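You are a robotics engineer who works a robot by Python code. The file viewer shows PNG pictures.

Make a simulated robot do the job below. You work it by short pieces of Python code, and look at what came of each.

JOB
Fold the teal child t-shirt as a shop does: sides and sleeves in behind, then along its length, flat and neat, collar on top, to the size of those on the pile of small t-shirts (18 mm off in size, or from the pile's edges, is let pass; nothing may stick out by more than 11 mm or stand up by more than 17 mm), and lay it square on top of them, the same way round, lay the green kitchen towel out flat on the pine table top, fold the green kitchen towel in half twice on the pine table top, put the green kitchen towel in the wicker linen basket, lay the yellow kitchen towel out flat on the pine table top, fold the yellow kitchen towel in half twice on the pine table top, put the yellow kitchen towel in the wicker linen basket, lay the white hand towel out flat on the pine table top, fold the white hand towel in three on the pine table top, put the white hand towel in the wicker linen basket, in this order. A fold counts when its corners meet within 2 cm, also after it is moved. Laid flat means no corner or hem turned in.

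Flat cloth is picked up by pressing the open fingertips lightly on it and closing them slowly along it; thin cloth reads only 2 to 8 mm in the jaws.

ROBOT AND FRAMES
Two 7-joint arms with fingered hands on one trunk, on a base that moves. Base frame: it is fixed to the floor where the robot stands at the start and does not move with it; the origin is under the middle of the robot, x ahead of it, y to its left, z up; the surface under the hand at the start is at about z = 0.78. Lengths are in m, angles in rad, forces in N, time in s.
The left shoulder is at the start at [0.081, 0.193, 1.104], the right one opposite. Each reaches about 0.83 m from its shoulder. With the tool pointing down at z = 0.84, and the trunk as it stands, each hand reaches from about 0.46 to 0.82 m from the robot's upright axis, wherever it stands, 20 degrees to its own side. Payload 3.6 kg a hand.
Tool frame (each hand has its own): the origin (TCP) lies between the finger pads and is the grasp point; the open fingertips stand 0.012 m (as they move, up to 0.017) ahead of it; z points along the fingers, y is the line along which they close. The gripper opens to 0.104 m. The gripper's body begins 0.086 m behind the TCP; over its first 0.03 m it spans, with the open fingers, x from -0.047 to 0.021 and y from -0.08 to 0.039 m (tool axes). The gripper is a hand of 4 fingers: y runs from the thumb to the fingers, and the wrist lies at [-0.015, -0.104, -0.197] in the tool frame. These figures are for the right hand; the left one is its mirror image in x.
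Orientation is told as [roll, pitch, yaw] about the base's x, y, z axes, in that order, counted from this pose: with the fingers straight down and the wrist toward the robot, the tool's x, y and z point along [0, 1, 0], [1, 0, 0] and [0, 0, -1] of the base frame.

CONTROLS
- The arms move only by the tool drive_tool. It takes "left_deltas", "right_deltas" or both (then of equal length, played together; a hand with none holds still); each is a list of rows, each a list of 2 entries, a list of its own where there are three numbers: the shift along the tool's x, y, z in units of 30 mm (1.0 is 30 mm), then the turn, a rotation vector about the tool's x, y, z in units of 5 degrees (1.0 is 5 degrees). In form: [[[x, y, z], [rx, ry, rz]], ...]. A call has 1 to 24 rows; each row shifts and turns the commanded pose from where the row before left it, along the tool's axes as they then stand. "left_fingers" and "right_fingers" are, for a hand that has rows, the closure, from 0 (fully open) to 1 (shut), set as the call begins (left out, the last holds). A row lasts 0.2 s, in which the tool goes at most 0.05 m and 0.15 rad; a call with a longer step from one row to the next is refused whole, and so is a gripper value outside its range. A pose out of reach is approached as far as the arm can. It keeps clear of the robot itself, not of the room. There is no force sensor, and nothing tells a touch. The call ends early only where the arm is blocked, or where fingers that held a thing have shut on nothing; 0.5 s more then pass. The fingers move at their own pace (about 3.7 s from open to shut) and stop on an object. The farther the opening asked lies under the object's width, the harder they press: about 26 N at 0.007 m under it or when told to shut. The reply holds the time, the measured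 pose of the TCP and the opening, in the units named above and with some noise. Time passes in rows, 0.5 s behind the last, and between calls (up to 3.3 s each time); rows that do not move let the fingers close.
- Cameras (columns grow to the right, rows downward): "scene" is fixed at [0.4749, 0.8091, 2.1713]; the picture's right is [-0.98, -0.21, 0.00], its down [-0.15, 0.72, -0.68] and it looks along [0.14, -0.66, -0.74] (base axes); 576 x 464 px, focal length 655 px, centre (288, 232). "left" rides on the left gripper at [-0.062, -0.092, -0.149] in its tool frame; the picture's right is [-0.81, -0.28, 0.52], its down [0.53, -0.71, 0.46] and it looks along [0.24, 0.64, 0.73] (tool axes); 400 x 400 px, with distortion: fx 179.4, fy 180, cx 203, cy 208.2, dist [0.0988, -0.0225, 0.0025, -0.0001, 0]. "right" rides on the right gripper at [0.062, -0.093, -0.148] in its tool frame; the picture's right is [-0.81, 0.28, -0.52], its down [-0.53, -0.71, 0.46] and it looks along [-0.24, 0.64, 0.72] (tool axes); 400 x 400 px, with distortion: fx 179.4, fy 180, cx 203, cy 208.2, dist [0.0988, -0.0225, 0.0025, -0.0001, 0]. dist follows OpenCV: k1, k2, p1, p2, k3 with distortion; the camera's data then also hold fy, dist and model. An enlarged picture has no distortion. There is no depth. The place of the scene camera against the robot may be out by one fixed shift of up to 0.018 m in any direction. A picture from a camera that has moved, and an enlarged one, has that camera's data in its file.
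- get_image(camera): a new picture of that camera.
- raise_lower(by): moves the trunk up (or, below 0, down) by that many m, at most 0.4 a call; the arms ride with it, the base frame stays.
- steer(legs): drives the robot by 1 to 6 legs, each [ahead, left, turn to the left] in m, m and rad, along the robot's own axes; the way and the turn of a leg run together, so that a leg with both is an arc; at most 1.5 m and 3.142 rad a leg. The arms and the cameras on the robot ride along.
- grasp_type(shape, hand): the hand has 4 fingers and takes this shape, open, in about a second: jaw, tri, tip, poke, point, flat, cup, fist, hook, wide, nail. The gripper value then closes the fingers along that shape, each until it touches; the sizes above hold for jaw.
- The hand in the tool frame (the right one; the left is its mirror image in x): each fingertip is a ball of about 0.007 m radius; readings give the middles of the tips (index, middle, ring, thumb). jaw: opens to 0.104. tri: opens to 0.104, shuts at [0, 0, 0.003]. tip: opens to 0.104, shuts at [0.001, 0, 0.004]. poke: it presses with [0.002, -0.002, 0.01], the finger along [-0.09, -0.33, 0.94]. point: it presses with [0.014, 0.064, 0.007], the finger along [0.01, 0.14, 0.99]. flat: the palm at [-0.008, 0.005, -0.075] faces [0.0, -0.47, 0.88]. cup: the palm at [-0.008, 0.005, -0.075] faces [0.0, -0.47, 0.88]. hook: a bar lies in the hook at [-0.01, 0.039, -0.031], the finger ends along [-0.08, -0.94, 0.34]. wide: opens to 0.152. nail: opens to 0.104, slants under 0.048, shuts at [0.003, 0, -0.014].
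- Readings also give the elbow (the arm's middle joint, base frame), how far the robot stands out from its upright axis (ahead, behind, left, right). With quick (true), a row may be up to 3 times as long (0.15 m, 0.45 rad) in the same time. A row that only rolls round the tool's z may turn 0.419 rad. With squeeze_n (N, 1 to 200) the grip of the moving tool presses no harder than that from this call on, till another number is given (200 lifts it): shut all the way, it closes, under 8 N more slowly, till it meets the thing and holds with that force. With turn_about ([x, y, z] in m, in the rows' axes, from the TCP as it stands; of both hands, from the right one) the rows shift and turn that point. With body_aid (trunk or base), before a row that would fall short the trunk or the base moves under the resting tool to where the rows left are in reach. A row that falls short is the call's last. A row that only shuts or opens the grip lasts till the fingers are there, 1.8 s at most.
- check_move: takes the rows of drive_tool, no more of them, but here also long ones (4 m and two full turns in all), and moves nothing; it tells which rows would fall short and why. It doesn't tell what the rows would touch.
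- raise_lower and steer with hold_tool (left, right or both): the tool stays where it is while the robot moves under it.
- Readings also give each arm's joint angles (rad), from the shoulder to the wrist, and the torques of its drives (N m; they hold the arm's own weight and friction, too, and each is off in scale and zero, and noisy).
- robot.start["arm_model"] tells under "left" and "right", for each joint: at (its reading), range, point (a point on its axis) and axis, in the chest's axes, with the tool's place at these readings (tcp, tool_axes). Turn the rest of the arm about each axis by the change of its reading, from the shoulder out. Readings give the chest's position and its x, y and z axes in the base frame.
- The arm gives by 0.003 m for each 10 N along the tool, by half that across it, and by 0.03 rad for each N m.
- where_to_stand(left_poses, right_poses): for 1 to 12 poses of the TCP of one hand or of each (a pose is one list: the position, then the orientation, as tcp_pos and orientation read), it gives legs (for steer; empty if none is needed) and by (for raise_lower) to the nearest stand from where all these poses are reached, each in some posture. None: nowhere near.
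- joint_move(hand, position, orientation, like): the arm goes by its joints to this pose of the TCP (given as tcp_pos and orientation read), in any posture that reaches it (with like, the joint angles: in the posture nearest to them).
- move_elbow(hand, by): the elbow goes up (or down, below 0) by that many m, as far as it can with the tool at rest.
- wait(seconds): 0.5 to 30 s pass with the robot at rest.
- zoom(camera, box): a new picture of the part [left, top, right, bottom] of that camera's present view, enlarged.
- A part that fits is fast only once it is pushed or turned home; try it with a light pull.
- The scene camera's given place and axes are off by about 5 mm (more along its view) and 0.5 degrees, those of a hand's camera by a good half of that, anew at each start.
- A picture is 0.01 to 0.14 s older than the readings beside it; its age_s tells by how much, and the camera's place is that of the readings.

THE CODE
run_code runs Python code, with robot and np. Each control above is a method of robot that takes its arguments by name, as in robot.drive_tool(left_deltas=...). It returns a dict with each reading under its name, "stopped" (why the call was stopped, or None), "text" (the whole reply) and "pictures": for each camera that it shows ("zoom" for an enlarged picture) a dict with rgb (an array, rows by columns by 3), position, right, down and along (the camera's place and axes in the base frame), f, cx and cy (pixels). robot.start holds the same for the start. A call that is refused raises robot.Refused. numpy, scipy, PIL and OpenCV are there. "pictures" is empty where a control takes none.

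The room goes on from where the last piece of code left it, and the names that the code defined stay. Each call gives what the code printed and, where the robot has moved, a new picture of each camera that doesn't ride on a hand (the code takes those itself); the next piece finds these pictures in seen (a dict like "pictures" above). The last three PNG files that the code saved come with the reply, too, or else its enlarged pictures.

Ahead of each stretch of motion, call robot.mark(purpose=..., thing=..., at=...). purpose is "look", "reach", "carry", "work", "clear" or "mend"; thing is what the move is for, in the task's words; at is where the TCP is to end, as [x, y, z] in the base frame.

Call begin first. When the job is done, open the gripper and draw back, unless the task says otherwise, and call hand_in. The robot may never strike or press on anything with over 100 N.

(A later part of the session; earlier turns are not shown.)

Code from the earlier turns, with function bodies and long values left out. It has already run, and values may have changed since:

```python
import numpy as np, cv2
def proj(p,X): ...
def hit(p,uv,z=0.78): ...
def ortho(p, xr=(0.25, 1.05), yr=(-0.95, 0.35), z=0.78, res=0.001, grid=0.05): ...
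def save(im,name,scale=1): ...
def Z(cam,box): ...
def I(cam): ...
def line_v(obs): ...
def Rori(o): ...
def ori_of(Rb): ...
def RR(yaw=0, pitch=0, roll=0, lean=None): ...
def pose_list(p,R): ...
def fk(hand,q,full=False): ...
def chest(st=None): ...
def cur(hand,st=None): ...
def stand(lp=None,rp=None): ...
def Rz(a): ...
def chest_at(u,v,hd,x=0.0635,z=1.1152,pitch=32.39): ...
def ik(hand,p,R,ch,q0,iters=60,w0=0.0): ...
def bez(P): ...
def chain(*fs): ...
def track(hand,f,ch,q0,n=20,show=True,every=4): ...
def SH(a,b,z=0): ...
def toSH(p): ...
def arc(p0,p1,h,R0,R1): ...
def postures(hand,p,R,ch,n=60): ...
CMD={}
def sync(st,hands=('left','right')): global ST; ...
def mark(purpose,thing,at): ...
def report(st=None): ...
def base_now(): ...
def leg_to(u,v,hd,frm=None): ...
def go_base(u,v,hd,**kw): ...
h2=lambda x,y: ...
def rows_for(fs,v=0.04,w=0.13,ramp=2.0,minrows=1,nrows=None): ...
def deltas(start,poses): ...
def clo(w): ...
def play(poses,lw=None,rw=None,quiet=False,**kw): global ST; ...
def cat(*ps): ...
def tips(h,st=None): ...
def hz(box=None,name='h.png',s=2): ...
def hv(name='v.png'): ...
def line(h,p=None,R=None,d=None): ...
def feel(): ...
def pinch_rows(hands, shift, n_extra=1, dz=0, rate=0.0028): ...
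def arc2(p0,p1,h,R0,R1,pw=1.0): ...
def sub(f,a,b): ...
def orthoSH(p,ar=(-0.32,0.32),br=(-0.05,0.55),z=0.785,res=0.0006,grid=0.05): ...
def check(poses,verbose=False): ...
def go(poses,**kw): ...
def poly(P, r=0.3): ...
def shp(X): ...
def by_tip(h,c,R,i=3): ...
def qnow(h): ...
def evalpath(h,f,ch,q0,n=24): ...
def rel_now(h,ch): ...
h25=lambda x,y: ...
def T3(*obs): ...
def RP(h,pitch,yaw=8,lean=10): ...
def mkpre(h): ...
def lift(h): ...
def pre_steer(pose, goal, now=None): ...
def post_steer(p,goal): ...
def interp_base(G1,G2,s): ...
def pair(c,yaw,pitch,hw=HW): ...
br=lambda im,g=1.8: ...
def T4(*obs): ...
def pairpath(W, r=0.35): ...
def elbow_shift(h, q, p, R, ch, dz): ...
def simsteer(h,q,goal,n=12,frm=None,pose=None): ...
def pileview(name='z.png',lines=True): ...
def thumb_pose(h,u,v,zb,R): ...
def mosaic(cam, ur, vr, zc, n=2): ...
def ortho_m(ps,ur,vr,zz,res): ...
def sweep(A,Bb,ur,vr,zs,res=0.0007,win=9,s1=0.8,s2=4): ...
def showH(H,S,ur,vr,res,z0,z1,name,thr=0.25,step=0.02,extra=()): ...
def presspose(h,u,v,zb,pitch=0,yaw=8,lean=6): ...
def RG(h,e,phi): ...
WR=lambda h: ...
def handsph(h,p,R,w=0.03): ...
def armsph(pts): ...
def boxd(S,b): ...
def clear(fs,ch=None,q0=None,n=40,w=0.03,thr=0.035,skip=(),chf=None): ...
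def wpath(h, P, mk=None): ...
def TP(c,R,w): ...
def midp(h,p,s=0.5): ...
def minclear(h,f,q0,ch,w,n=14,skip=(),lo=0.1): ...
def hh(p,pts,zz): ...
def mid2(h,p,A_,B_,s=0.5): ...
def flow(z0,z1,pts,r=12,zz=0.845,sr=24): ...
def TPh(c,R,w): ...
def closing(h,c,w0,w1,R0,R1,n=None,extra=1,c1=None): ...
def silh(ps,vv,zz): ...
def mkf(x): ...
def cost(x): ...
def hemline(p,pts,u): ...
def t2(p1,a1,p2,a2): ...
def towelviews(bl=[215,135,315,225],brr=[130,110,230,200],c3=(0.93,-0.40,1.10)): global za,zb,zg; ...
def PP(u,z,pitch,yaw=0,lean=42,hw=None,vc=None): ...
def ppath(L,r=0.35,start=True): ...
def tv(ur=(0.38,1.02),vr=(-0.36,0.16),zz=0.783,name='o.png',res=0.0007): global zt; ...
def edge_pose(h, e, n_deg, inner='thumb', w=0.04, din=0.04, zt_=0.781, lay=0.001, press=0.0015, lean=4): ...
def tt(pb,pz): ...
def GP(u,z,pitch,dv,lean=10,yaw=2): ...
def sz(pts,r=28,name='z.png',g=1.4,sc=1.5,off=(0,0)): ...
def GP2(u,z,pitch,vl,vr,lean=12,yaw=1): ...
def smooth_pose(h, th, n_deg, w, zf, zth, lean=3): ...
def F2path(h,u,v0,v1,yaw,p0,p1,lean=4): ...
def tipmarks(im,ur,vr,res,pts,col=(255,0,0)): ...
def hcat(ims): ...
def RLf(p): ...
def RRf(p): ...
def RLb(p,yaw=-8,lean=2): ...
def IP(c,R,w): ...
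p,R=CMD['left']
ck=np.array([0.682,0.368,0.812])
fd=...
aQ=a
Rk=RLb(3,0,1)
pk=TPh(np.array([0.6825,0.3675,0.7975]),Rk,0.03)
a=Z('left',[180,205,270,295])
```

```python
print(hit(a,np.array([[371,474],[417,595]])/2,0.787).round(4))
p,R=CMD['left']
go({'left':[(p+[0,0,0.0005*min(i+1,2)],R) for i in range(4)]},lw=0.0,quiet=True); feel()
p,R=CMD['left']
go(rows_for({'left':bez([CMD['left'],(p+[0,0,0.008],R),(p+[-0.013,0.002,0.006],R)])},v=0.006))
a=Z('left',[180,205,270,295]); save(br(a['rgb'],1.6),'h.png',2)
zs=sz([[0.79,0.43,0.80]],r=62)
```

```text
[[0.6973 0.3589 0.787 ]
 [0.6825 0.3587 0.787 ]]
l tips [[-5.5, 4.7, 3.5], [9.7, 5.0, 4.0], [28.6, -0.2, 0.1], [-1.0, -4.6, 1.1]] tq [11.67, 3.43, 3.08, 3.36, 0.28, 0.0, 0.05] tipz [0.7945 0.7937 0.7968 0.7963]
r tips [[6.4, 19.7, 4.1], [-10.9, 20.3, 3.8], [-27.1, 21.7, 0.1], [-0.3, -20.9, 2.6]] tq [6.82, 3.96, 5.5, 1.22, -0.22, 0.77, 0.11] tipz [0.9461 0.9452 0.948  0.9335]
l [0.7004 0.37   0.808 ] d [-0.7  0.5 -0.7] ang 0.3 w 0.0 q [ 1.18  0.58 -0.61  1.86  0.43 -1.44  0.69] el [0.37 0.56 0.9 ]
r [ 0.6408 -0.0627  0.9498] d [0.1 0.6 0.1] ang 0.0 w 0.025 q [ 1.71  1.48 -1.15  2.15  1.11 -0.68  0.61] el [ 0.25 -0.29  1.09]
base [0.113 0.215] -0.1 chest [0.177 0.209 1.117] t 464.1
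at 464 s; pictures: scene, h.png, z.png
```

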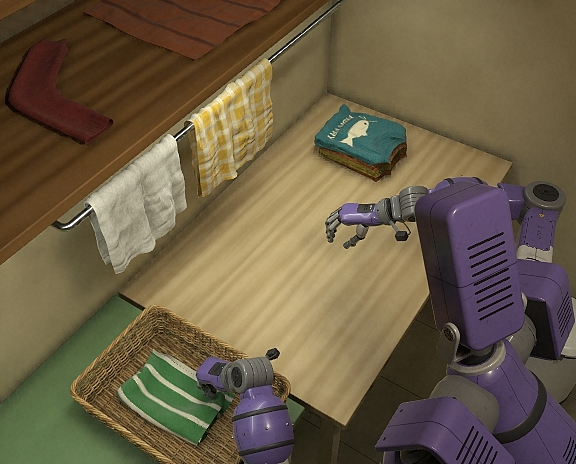

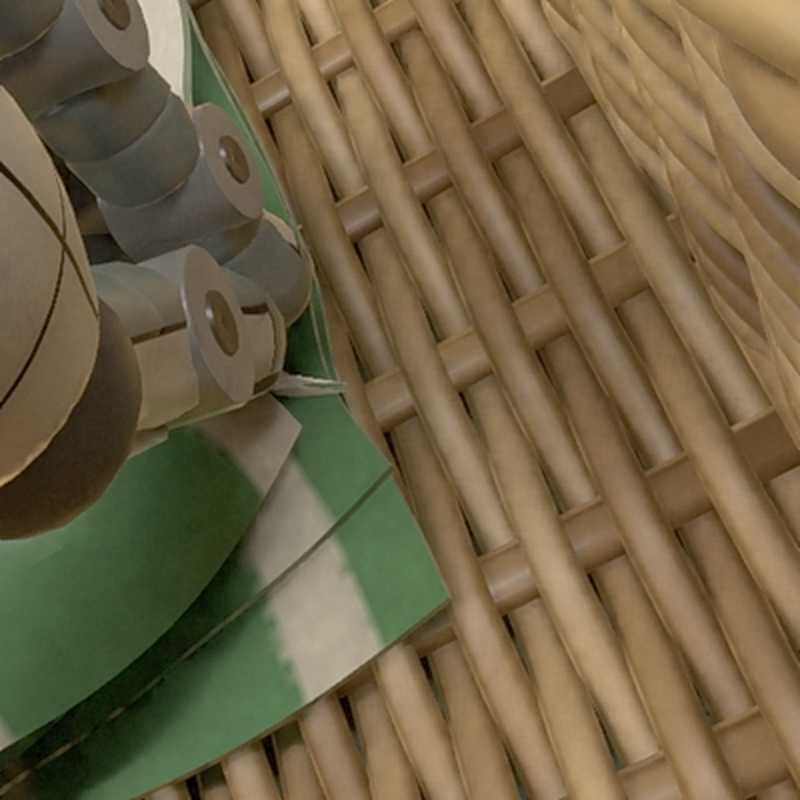

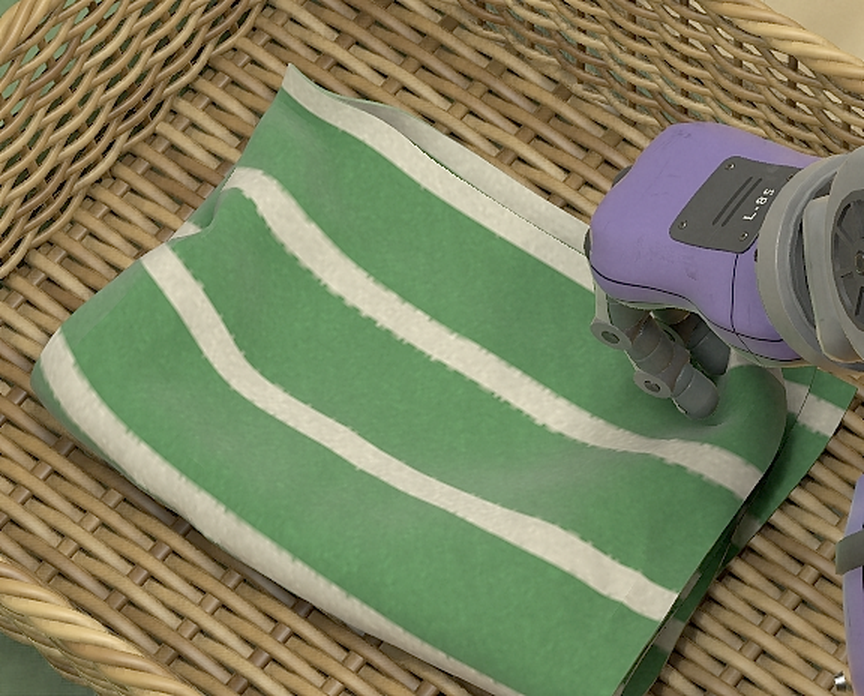

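```python
import inspect
report(); print(feel())
a=I('left'); save(br(a['rgb'],1.0) if False else a['rgb'],'l.png',2)
```

```text
l [0.7004 0.37   0.808 ] d [-0.7  0.5 -0.7] ang 0.3 w 0.0 q [ 1.18  0.58 -0.61  1.86  0.43 -1.44  0.69] el [0.37 0.56 0.9 ]
r [ 0.6408 -0.0627  0.9498] d [0.1 0.6 0.1] ang 0.0 w 0.025 q [ 1.71  1.48 -1.15  2.15  1.11 -0.68  0.61] el [ 0.25 -0.29  1.09]
base [0.113 0.215] -0.1 chest [0.177 0.209 1.117] t 464.1
l tips [[-6.8, 4.5, 4.0], [10.1, 6.2, 3.6], [27.4, 0.3, -0.4], [-1.2, -2.8, -0.3]] tq [13.64, 2.87, 4.24, 4.03, -0.15, 0.42, 0.12] tipz [0.7974 0.7975 0.8008 0.8012]
r tips [[6.4, 19.7, 4.1], [-10.9, 20.3, 3.8], [-27.1, 21.7, 0.1], [-0.3, -20.9, 2.6]] tq [6.9, 4.04, 5.54, 1.14, -0.22, 0.77, 0.12] tipz [0.946  0.9451 0.9479 0.9334]
None
at 464 s; pictures: l.png
```

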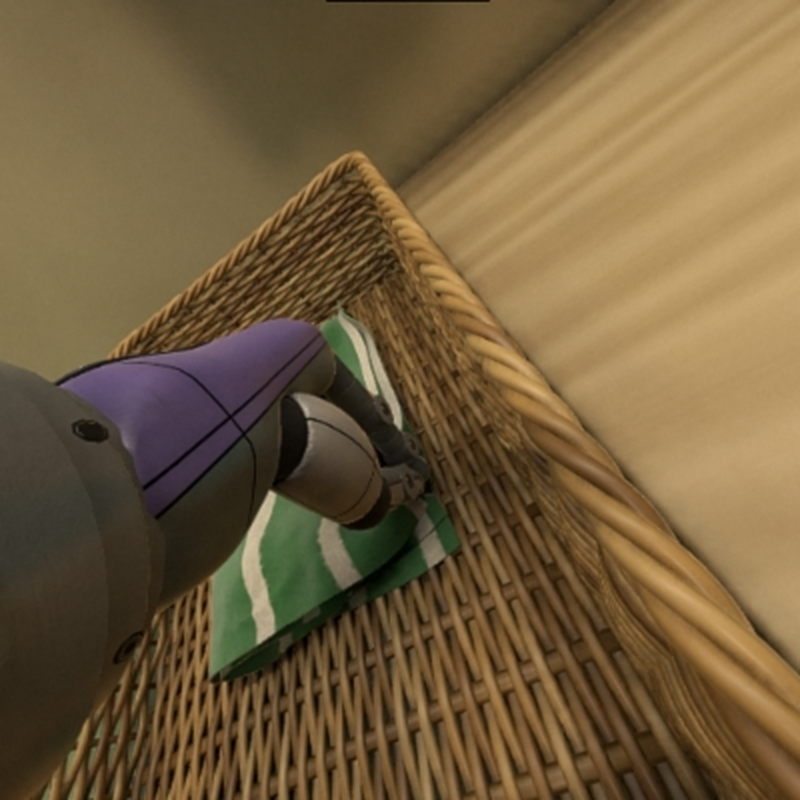

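```python
a=Z('left',[170,210,250,290]); print(a['rgb'].shape)
save(br(a['rgb'],1.5),'h.png',2)
sz([(0.69,0.37,0.79),(0.9,0.37,0.79)],r=28)
```

```text
(400, 400, 3)
at 464 s; pictures: h.png, z.png
```

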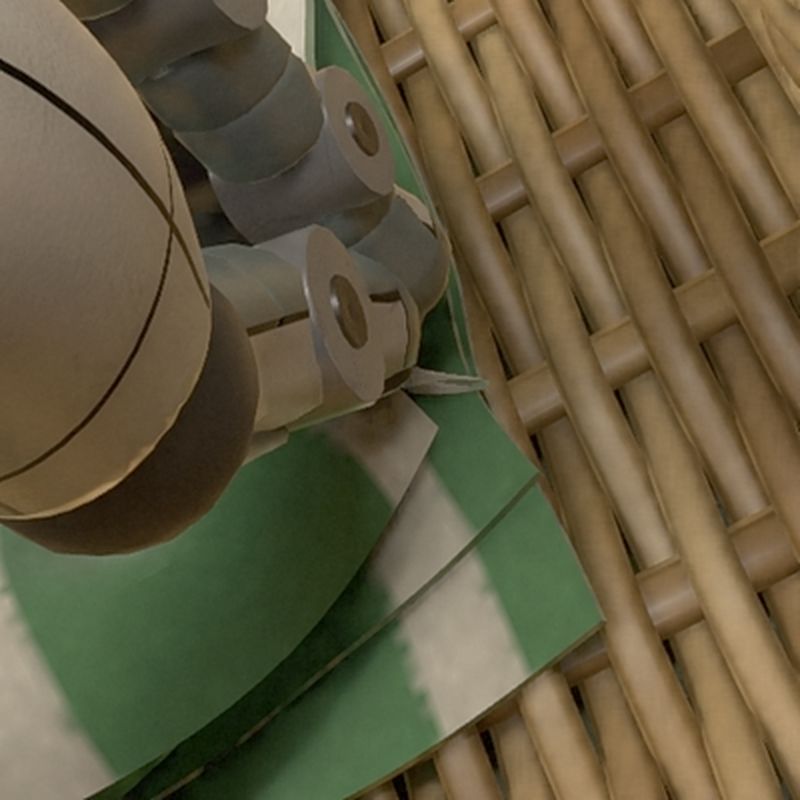

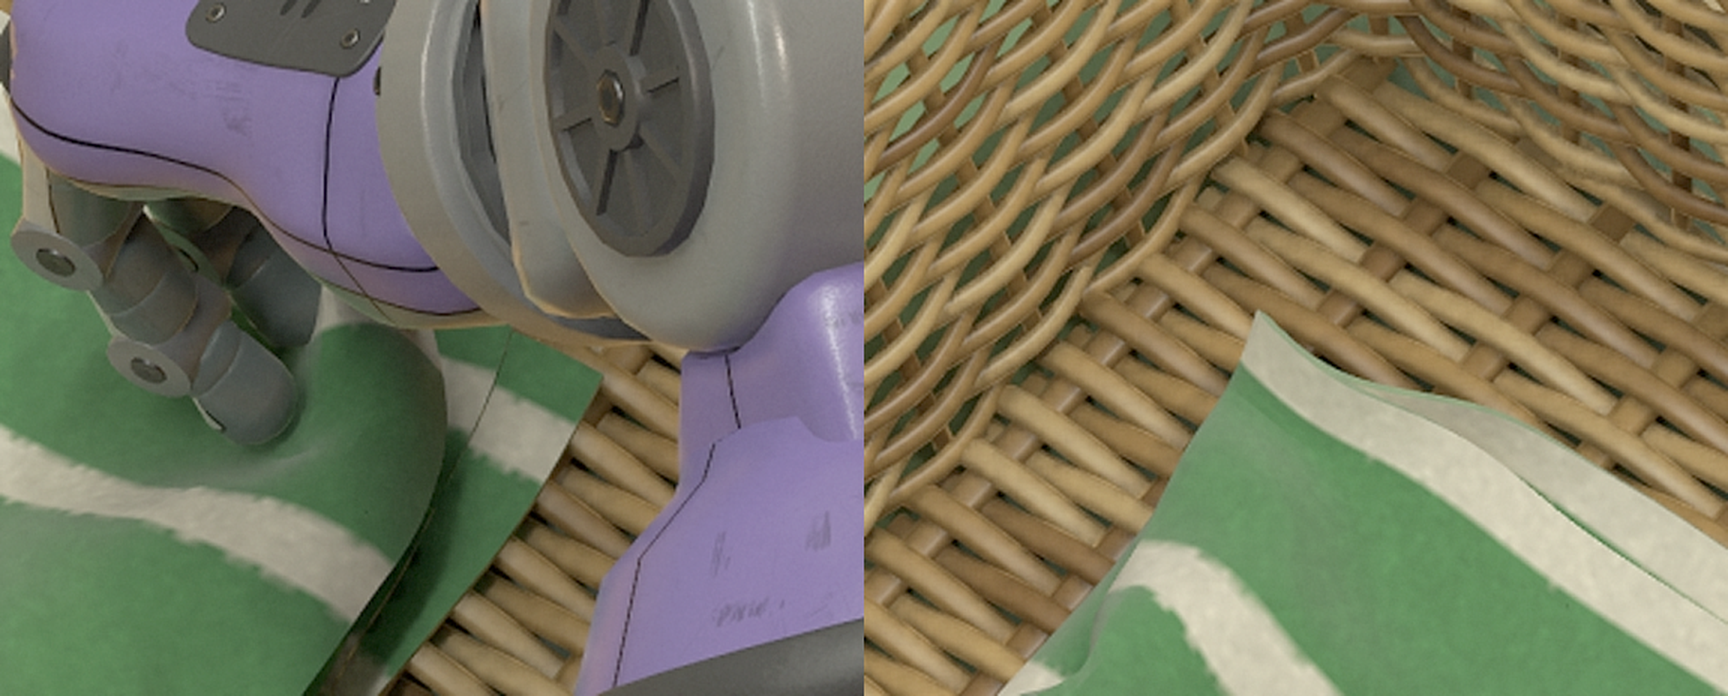

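```python
print(hit(a,np.array([[605,621],[540,474]])/2,0.787))
for z in (0.79,0.795,0.80): print(z,hit(a,np.array([[488,383],[437,428]])/2,z))
zs=sz([(0.69,0.37,0.79),(0.9,0.37,0.79)],r=28)
print(hit(zs[0],np.array([[603,372]])/1.5,0.787), hit(zs[1],np.array([[1257-864,312]])/1.5,0.79))
print(T4((a,np.array([605,621])/2),(zs[0],np.array([603,372])/1.5)))
```

```text
[[0.66918185 0.3596638  0.787     ]
 [0.6860092  0.36055433 0.787     ]]
0.79 [[0.69651555 0.36147654 0.79      ]
 [0.69478158 0.36856719 0.79      ]]
0.795 [[0.69355    0.35991274 0.795     ]
 [0.69186897 0.3667869  0.795     ]]
0.8 [[0.69058444 0.35834895 0.8       ]
 [0.68895636 0.36500661 0.8       ]]
[[0.66975902 0.35828198 0.787     ]] [[0.91097941 0.36733868 0.79      ]]
(array([0.6687, 0.3591, 0.7889]), [[-0.7, -1.6], [1.0, 0.9]])
at 464 s; pictures: z.png
```

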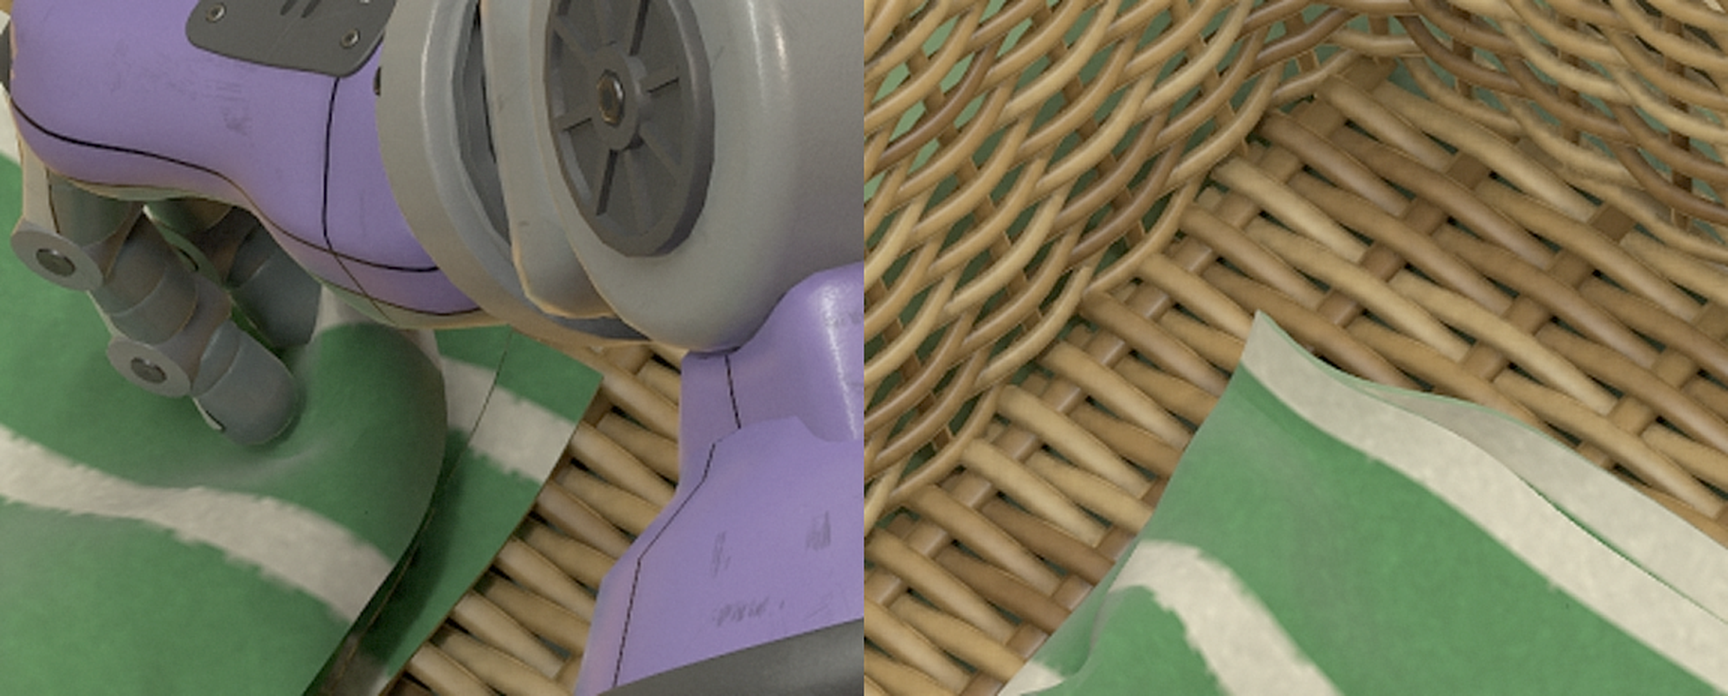

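```python
mark('clear','green kitchen towel',(0.686,0.372,0.85))
p0,R0=CMD['left']
rows=[]
for i in range(6):
    w=min(0.028,0.0056*(i+1))
    rows.append((p0+np.array([-w/2,0,0.0008*(i+1)]),R0))
st=go({'left':rows},lw=0.028)
print(feel())
a=Z('left',[150,190,270,310]); save(br(a['rgb'],1.5),'h.png',2)
zs=sz([(0.69,0.37,0.79),(0.9,0.37,0.79)],r=28)
```

```text
l [0.6856 0.3696 0.8123] d [-1.5  0.1 -1.2] ang 0.3 w 0.0281 q [ 1.17  0.61 -0.62  1.93  0.44 -1.47  0.73] el [0.37 0.57 0.9 ]
r [ 0.6408 -0.0628  0.9498] d [0.1 0.5 0.1] ang 0.0 w 0.025 q [ 1.71  1.48 -1.15  2.15  1.11 -0.68  0.61] el [ 0.25 -0.29  1.09]
base [0.113 0.215] -0.1 chest [0.177 0.209 1.116] t 465.5
l tips [[-6.2, 21.3, 3.6], [11.4, 21.4, 3.6], [27.4, 21.7, 0.0], [-0.7, -22.1, 3.0]] tq [13.4, 3.06, 4.61, 4.06, -0.07, 0.49, 0.06] tipz [0.803  0.8026 0.8058 0.8012]
r tips [[6.4, 19.7, 4.1], [-10.9, 20.3, 3.8], [-27.1, 21.7, 0.1], [-0.3, -20.9, 2.6]] tq [6.68, 4.12, 5.42, 1.1, -0.22, 0.77, 0.11] tipz [0.946  0.9451 0.9479 0.9334]
None
at 466 s; pictures: scene, h.png, z.png
```

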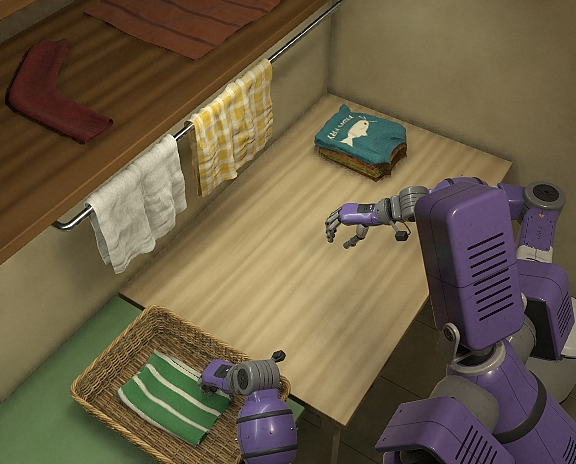

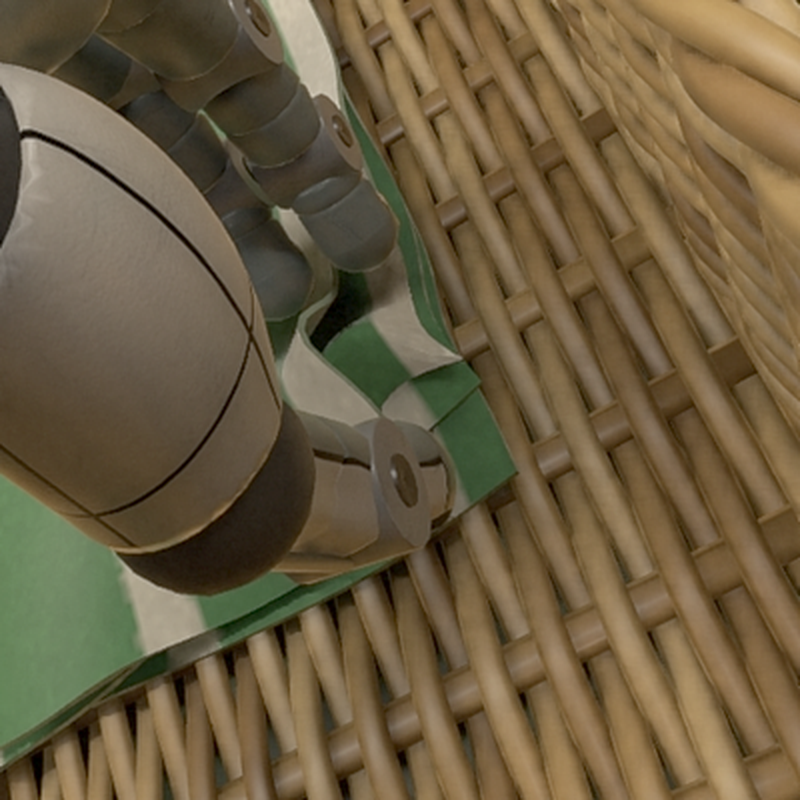

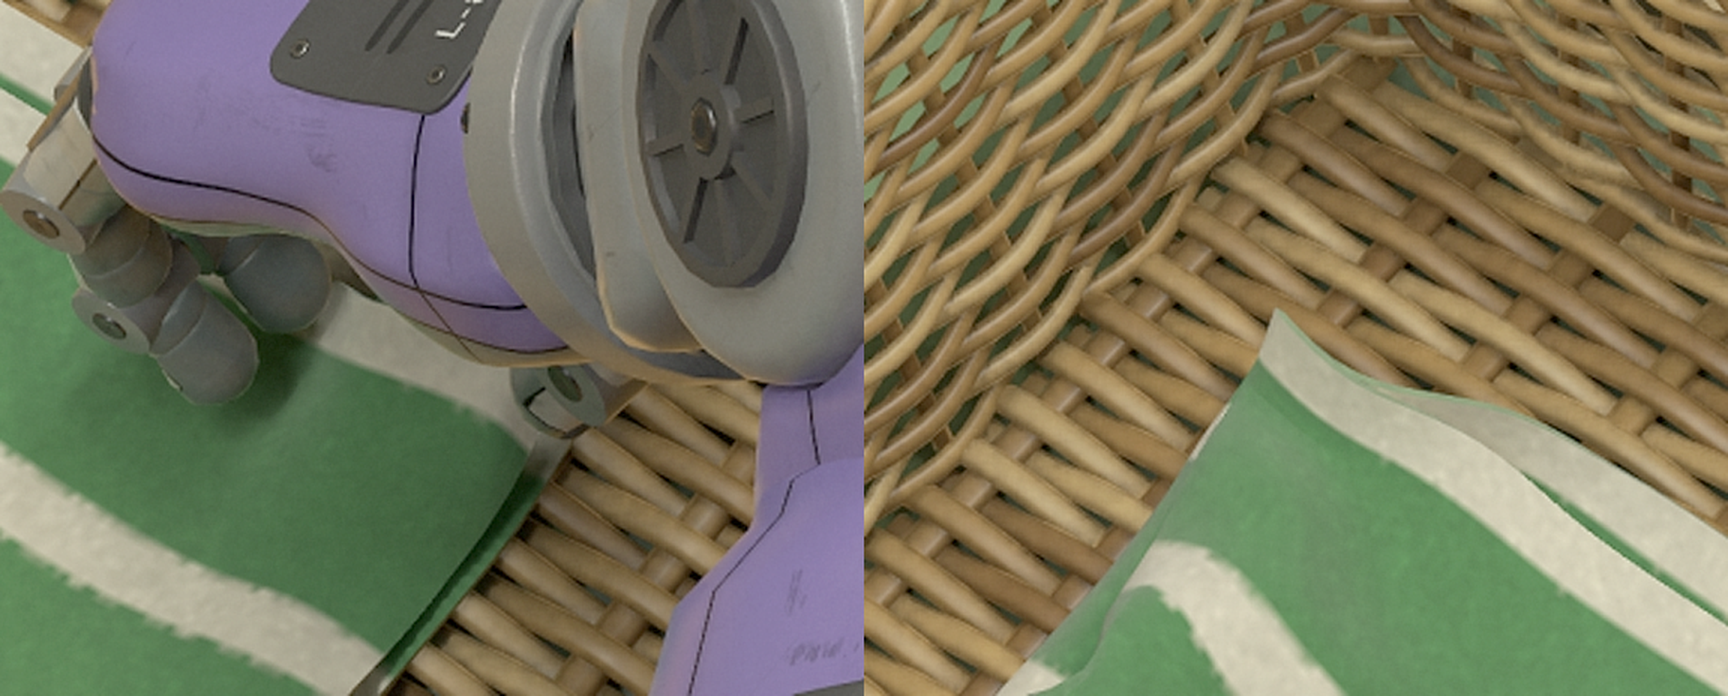

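```python
mark('clear','green kitchen towel',(0.70,0.385,0.855))
p0,R0=CMD['left']
f=poly([(p0,R0),(p0+[0,0,0.02],R0),(np.array([0.715,0.39,0.852]),RLb(8,0,1))],0.4)
st=go(rows_for({'left':f},v=0.02))
c=proj(I('left'),[(0.685,0.365,0.79)])[0]; print(c)
a=Z('left',[int(c[0]-35),int(c[1]-35),int(c[0]+35),int(c[1]+35)]); save(br(a['rgb'],1.5),'h.png',2)
zs=sz([(0.69,0.37,0.79),(0.9,0.37,0.79)],r=28)
```

```text
l [0.7141 0.3905 0.8511] d [-0.9  0.5 -0.9] ang 0.1 w 0.0281 q [ 1.23  0.64 -0.57  1.91  0.46 -1.43  0.68] el [0.37 0.57 0.92]
r [ 0.6409 -0.0627  0.9497] d [0.2 0.6 0. ] ang 0.1 w 0.025 q [ 1.71  1.48 -1.15  2.15  1.11 -0.68  0.61] el [ 0.25 -0.29  1.09]
base [0.113 0.215] -0.1 chest [0.177 0.209 1.116] t 466.8
[258.47375318 278.02943972]
at 467 s; pictures: scene, h.png, z.png
```

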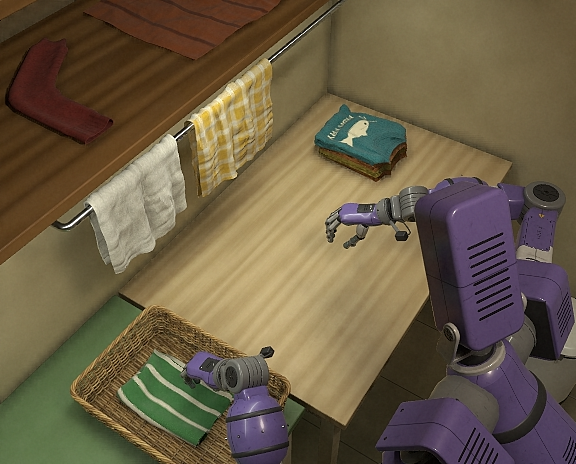

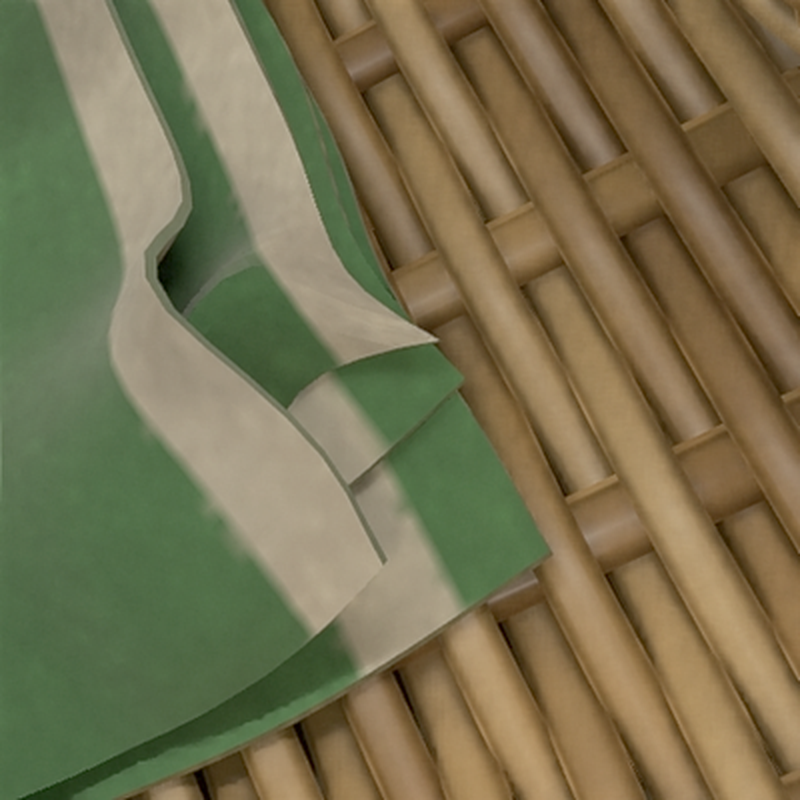

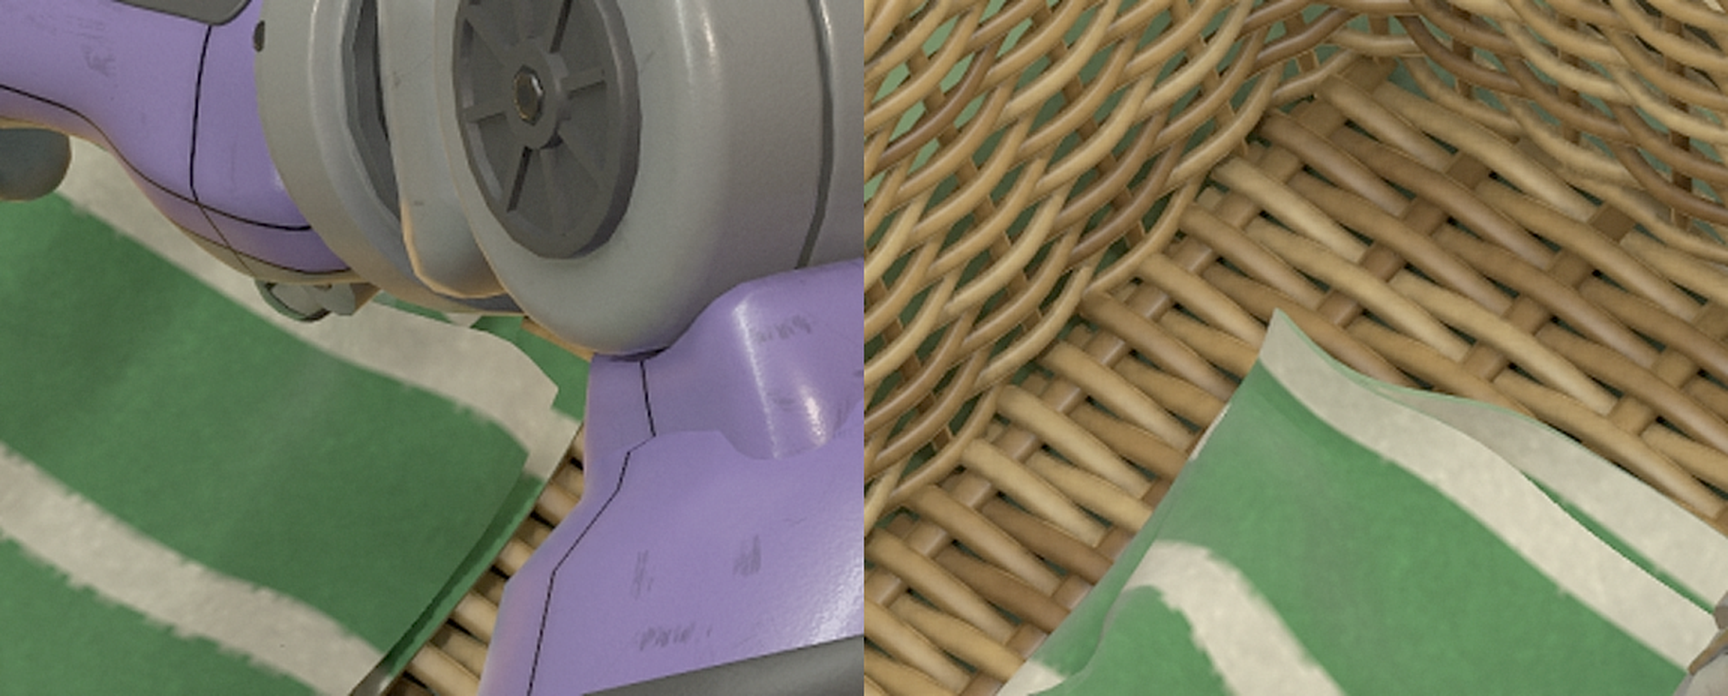

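```python
print('bottom,second',hit(a,np.array([[551,553],[464,383]])/2,0.7885))
for z in (0.79,0.795,0.80): print(z,hit(a,np.array([[438,341],[385,561]])/2,z).round(4).tolist())
print('top',T4((a,np.array([385,561])/2),(zs[0],np.array([557,388])/1.5)))
a_prev=a
b=I('left'); save(br(b['rgb'],1.3),'l.png',2)
c=proj(b,[(0.9,0.37,0.79),(0.9,0.52,0.79),(0.68,0.52,0.79)]); print(c)
```

```text
bottom,second [[0.66886775 0.35925028 0.7885    ]
 [0.68523318 0.3595233  0.7885    ]]
0.79 [[0.6891, 0.3598, 0.79], [0.6736, 0.3728, 0.79]]
0.795 [[0.6869, 0.359, 0.795], [0.6717, 0.3717, 0.795]]
0.8 [[0.6846, 0.3583, 0.8], [0.6699, 0.3706, 0.8]]
top (array([0.6688, 0.3702, 0.8018]), [[1.2, 2.2], [-1.3, -1.0]])
[[208.36465904 176.91958581]
 [150.68004453 216.120168  ]
 [147.1396069  340.63402862]]
at 467 s; pictures: l.png
```

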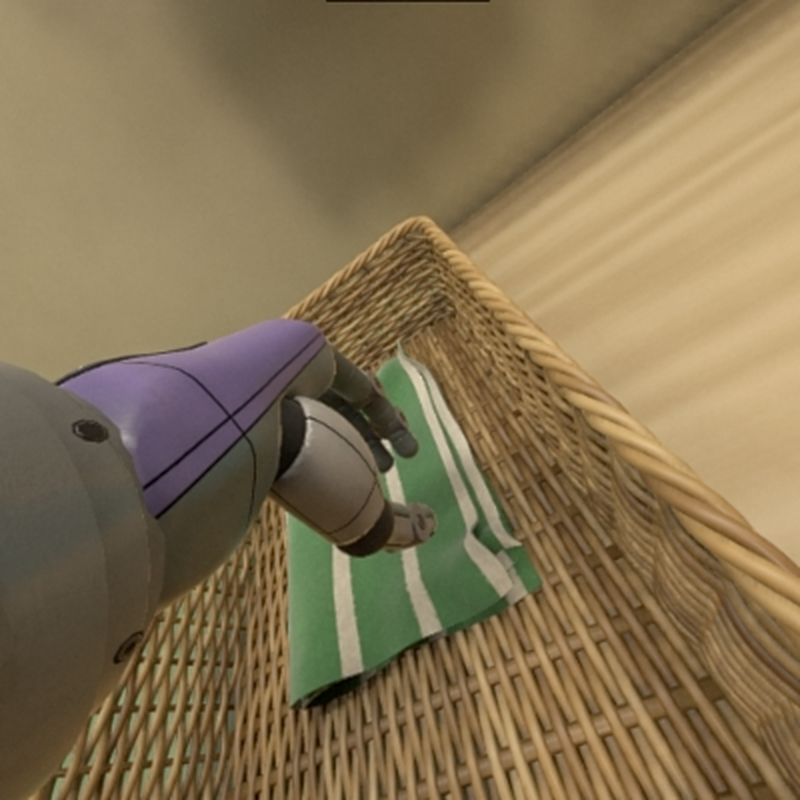

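```python
a2=Z('left',[190,160,290,310])
o=ortho(a2,(0.64,0.94),(0.33,0.43),0.793,0.0004,0.02)
save(br(np.array(o),1.4) if not hasattr(o,'size') or isinstance(o,np.ndarray) else br(np.array(o),1.4),'o.png',1.5)
a3=Z('left',[185,165,255,235]); save(br(a3['rgb'],1.5),'h.png',2)
zs=sz([(0.79,0.44,0.79)],r=62,sc=2)
```

```text
at 467 s; pictures: o.png, h.png, z.png
```

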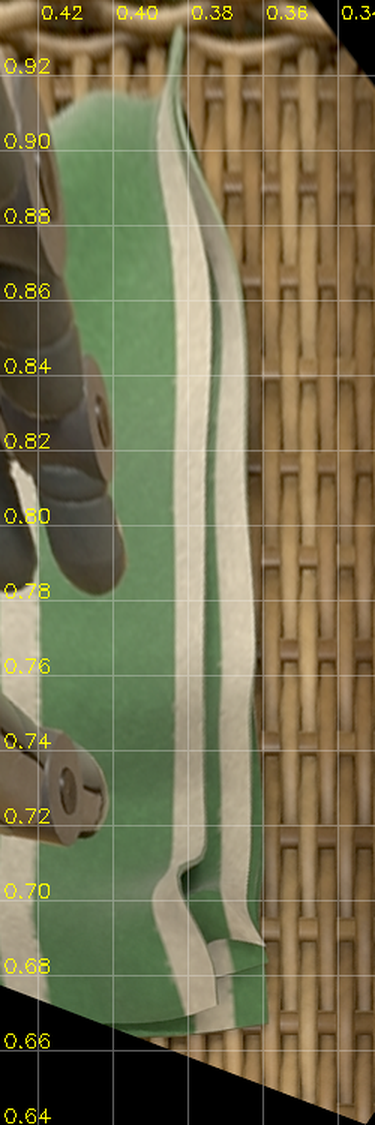

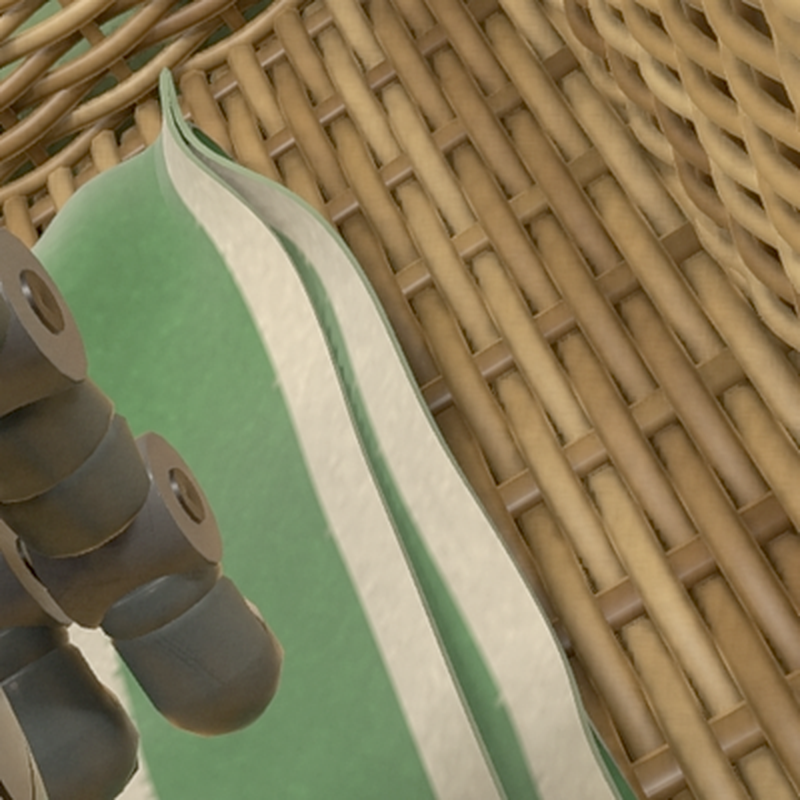

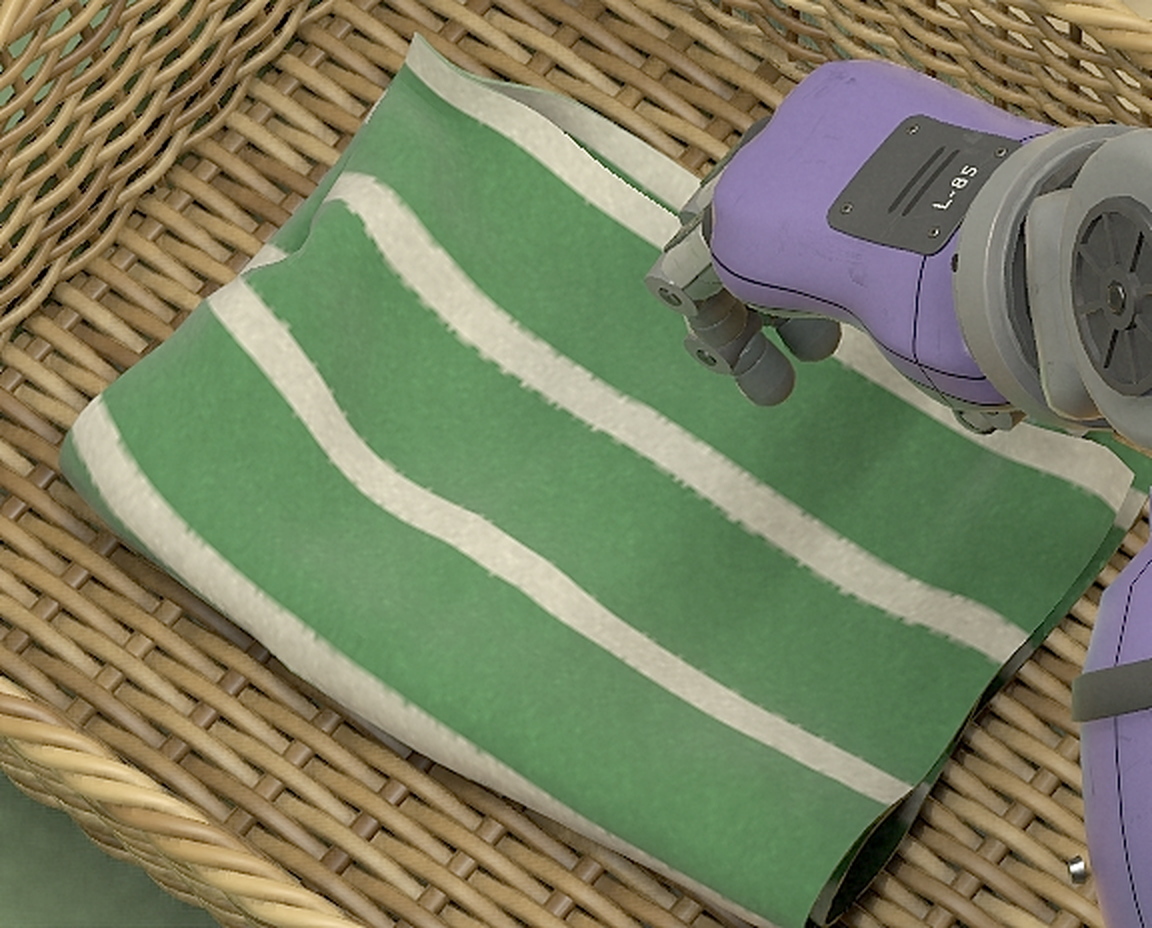

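```python
print('far corner',T4((a3,np.array([165,70])/2),(zs[0],np.array([416,34])/2)))
print(hit(a3,np.array([[185,120],[210,150],[195,135]])/2,0.789).round(4).tolist())
for z in (0.795,0.80,0.805,0.81): print(z,hit(a_prev,np.array([[150,262],[250,262],[335,372],[190,205]])/2,z).round(4).tolist())
zf=sz([(0.895,0.38,0.80)],r=20,sc=1.6)
a4=Z('left',[194,166,218,190]); save(br(a4['rgb'],1.5),'h.png',2)
```

```text
far corner (array([0.8943, 0.3761, 0.8156]), [[0.0, -0.2], [-0.0, 0.1]])
[[0.921, 0.3831, 0.789], [0.9081, 0.3808, 0.789], [0.915, 0.3824, 0.789]]
0.795 [[0.707, 0.3817, 0.795], [0.7021, 0.3722, 0.795], [0.6886, 0.3689, 0.795], [0.7105, 0.3756, 0.795]]
0.8 [[0.7042, 0.3804, 0.8], [0.6994, 0.3712, 0.8], [0.6863, 0.3679, 0.8], [0.7076, 0.3745, 0.8]]
0.805 [[0.7015, 0.379, 0.805], [0.6968, 0.3701, 0.805], [0.684, 0.3669, 0.805], [0.7048, 0.3733, 0.805]]
0.81 [[0.6987, 0.3777, 0.81], [0.6942, 0.369, 0.81], [0.6817, 0.3659, 0.81], [0.7019, 0.3721, 0.81]]
at 467 s; pictures: z.png, h.png
```

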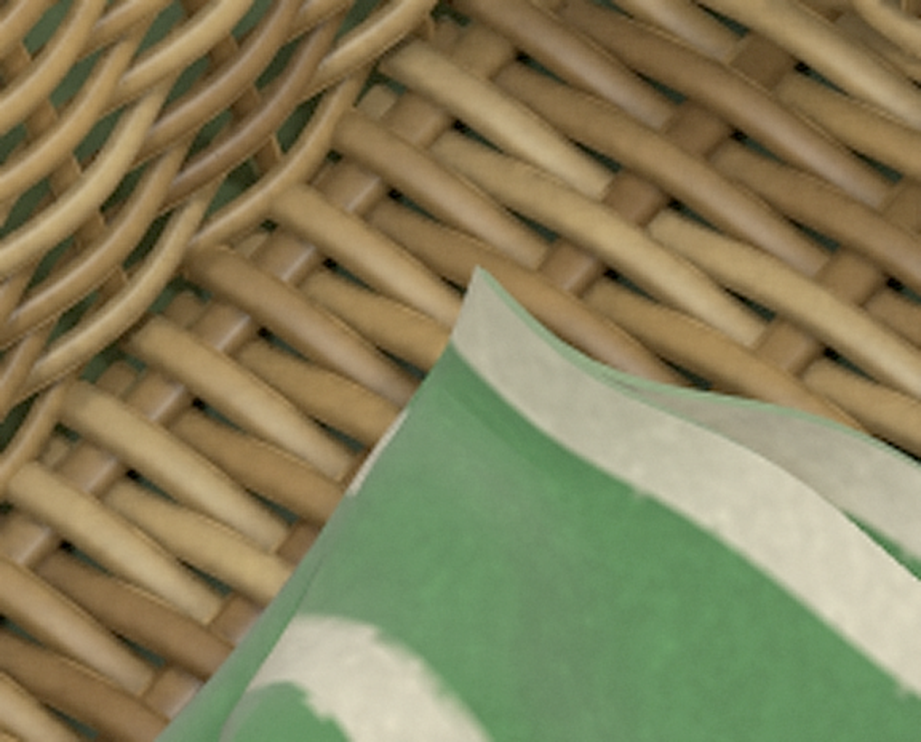

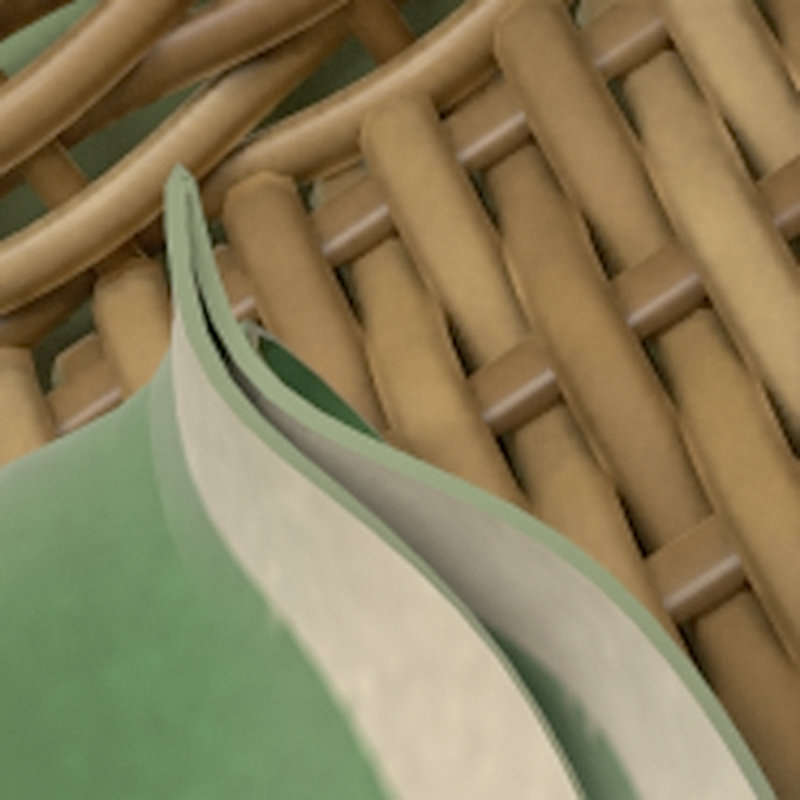

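```python
R=RLb(14,0,1); w=0.028
c0=np.array([0.677,0.383,0.7988]); c1=c0+[0.009,-0.009,0.0005]
p0,R0=CMD['left']
f=poly([(p0,R0),TP(c0+[-0.001,0.001,0.018],R,w),TP(c0,R,w)],0.4)
print(clear({'left':f},w=w,thr=0.03,skip=('green','table')))
mark('mend','green kitchen towel',TP(c1,R,w)[0])
st=go(rows_for({'left':f},v=0.018))
feel()
a=Z('left',[170,215,250,295]); save(br(a['rgb'],1.5),'h.png',2)
```

```text
left err 0.0 margin 0.51 (0.58, 4) q [ 1.04  0.66 -0.6   1.98  0.26 -1.26  0.77] el [0.34 0.58 0.89] | bskR 0.016@1.00#12, bskN 0.017@1.00#12
{'left': array([ 1.04470498,  0.66019208, -0.59675779,  1.98467409,  0.26316279,
       -1.25977844,  0.76570383])}
l [0.6957 0.3832 0.8081] d [-1.9  0.1  1.1] ang 0.3 w 0.0281 q [ 1.04  0.66 -0.59  1.99  0.27 -1.27  0.76] el [0.34 0.58 0.89]
r [ 0.6403 -0.0629  0.95  ] d [-0.4  0.4  0.3] ang 0.1 w 0.025 q [ 1.71  1.48 -1.15  2.15  1.11 -0.68  0.61] el [ 0.25 -0.29  1.09]
base [0.113 0.215] -0.1 chest [0.177 0.209 1.116] t 468.2
l tips [[-6.2, 21.3, 3.6], [11.4, 21.4, 3.6], [27.4, 21.7, 0.0], [0.5, -20.8, 3.0]] tq [10.62, 4.09, 3.56, 3.14, -0.01, 0.42, 0.03] tipz [0.8028 0.8025 0.8057 0.7933]
r tips [[6.4, 19.7, 4.1], [-10.9, 20.3, 3.8], [-27.1, 21.7, 0.1], [-0.3, -20.9, 2.6]] tq [6.77, 3.9, 5.47, 1.1, -0.23, 0.8, 0.14] tipz [0.9462 0.9453 0.9481 0.9336]
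at 468 s; pictures: scene, h.png
```

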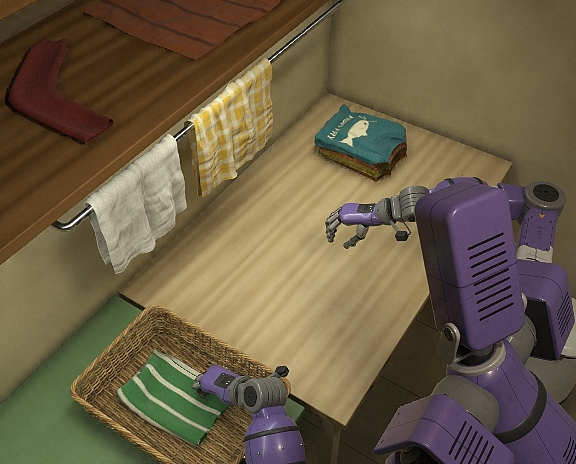

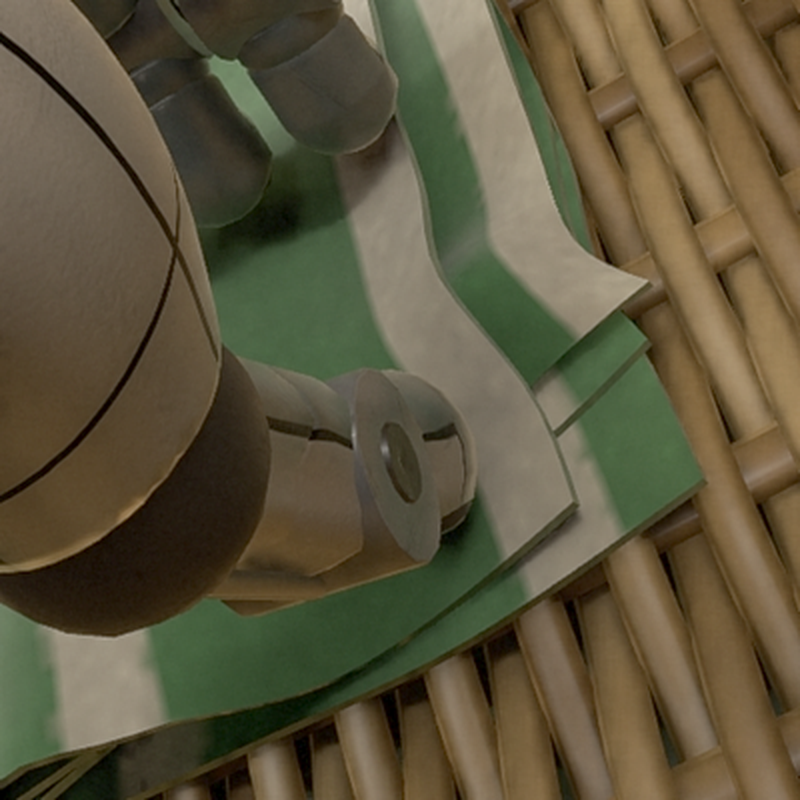

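```python
print('b,s',hit(a,np.array([[706,482],[651,344]])/2,0.7885).round(4).tolist(),'top',hit(a,np.array([[578,505]])/2,0.793).round(4).tolist(),'inner',hit(a,np.array([[651,283]])/2,0.797).round(4).tolist())
f=bez([CMD['left'],TP(c0+[0.007,-0.009,0.0015],R,w)])
st=go(rows_for({'left':f},v=0.006,ramp=1))
feel()
a=Z('left',[170,215,250,295]); save(br(a['rgb'],1.5),'h.png',2)
```

```text
b,s [[0.6678, 0.3586, 0.7885], [0.6847, 0.3588, 0.7885]] top [[0.6689, 0.3697, 0.793]] inner [[0.6842, 0.3545, 0.797]]
l [0.7036 0.3751 0.8091] d [-1.   1.1  0.6] ang 0.2 w 0.0269 q [ 1.07  0.63 -0.6   1.96  0.25 -1.27  0.75] el [0.34 0.57 0.89]
r [ 0.6407 -0.0627  0.9498] d [0.  0.5 0.1] ang 0.1 w 0.025 q [ 1.71  1.48 -1.15  2.15  1.11 -0.68  0.61] el [ 0.25 -0.29  1.09]
base [0.113 0.215] -0.1 chest [0.177 0.209 1.116] t 469.0
l tips [[-6.2, 21.3, 3.6], [11.4, 21.4, 3.6], [27.4, 21.7, 0.0], [1.0, -21.6, 3.4]] tq [11.13, 3.23, 3.47, 3.46, -0.04, 0.46, 0.08] tipz [0.8038 0.8036 0.807  0.7936]
r tips [[6.4, 19.7, 4.1], [-10.9, 20.3, 3.8], [-27.1, 21.7, 0.1], [-0.3, -20.9, 2.6]] tq [6.97, 4.07, 5.43, 1.19, -0.21, 0.78, 0.11] tipz [0.946  0.9451 0.9479 0.9334]
at 469 s; pictures: scene, h.png
```

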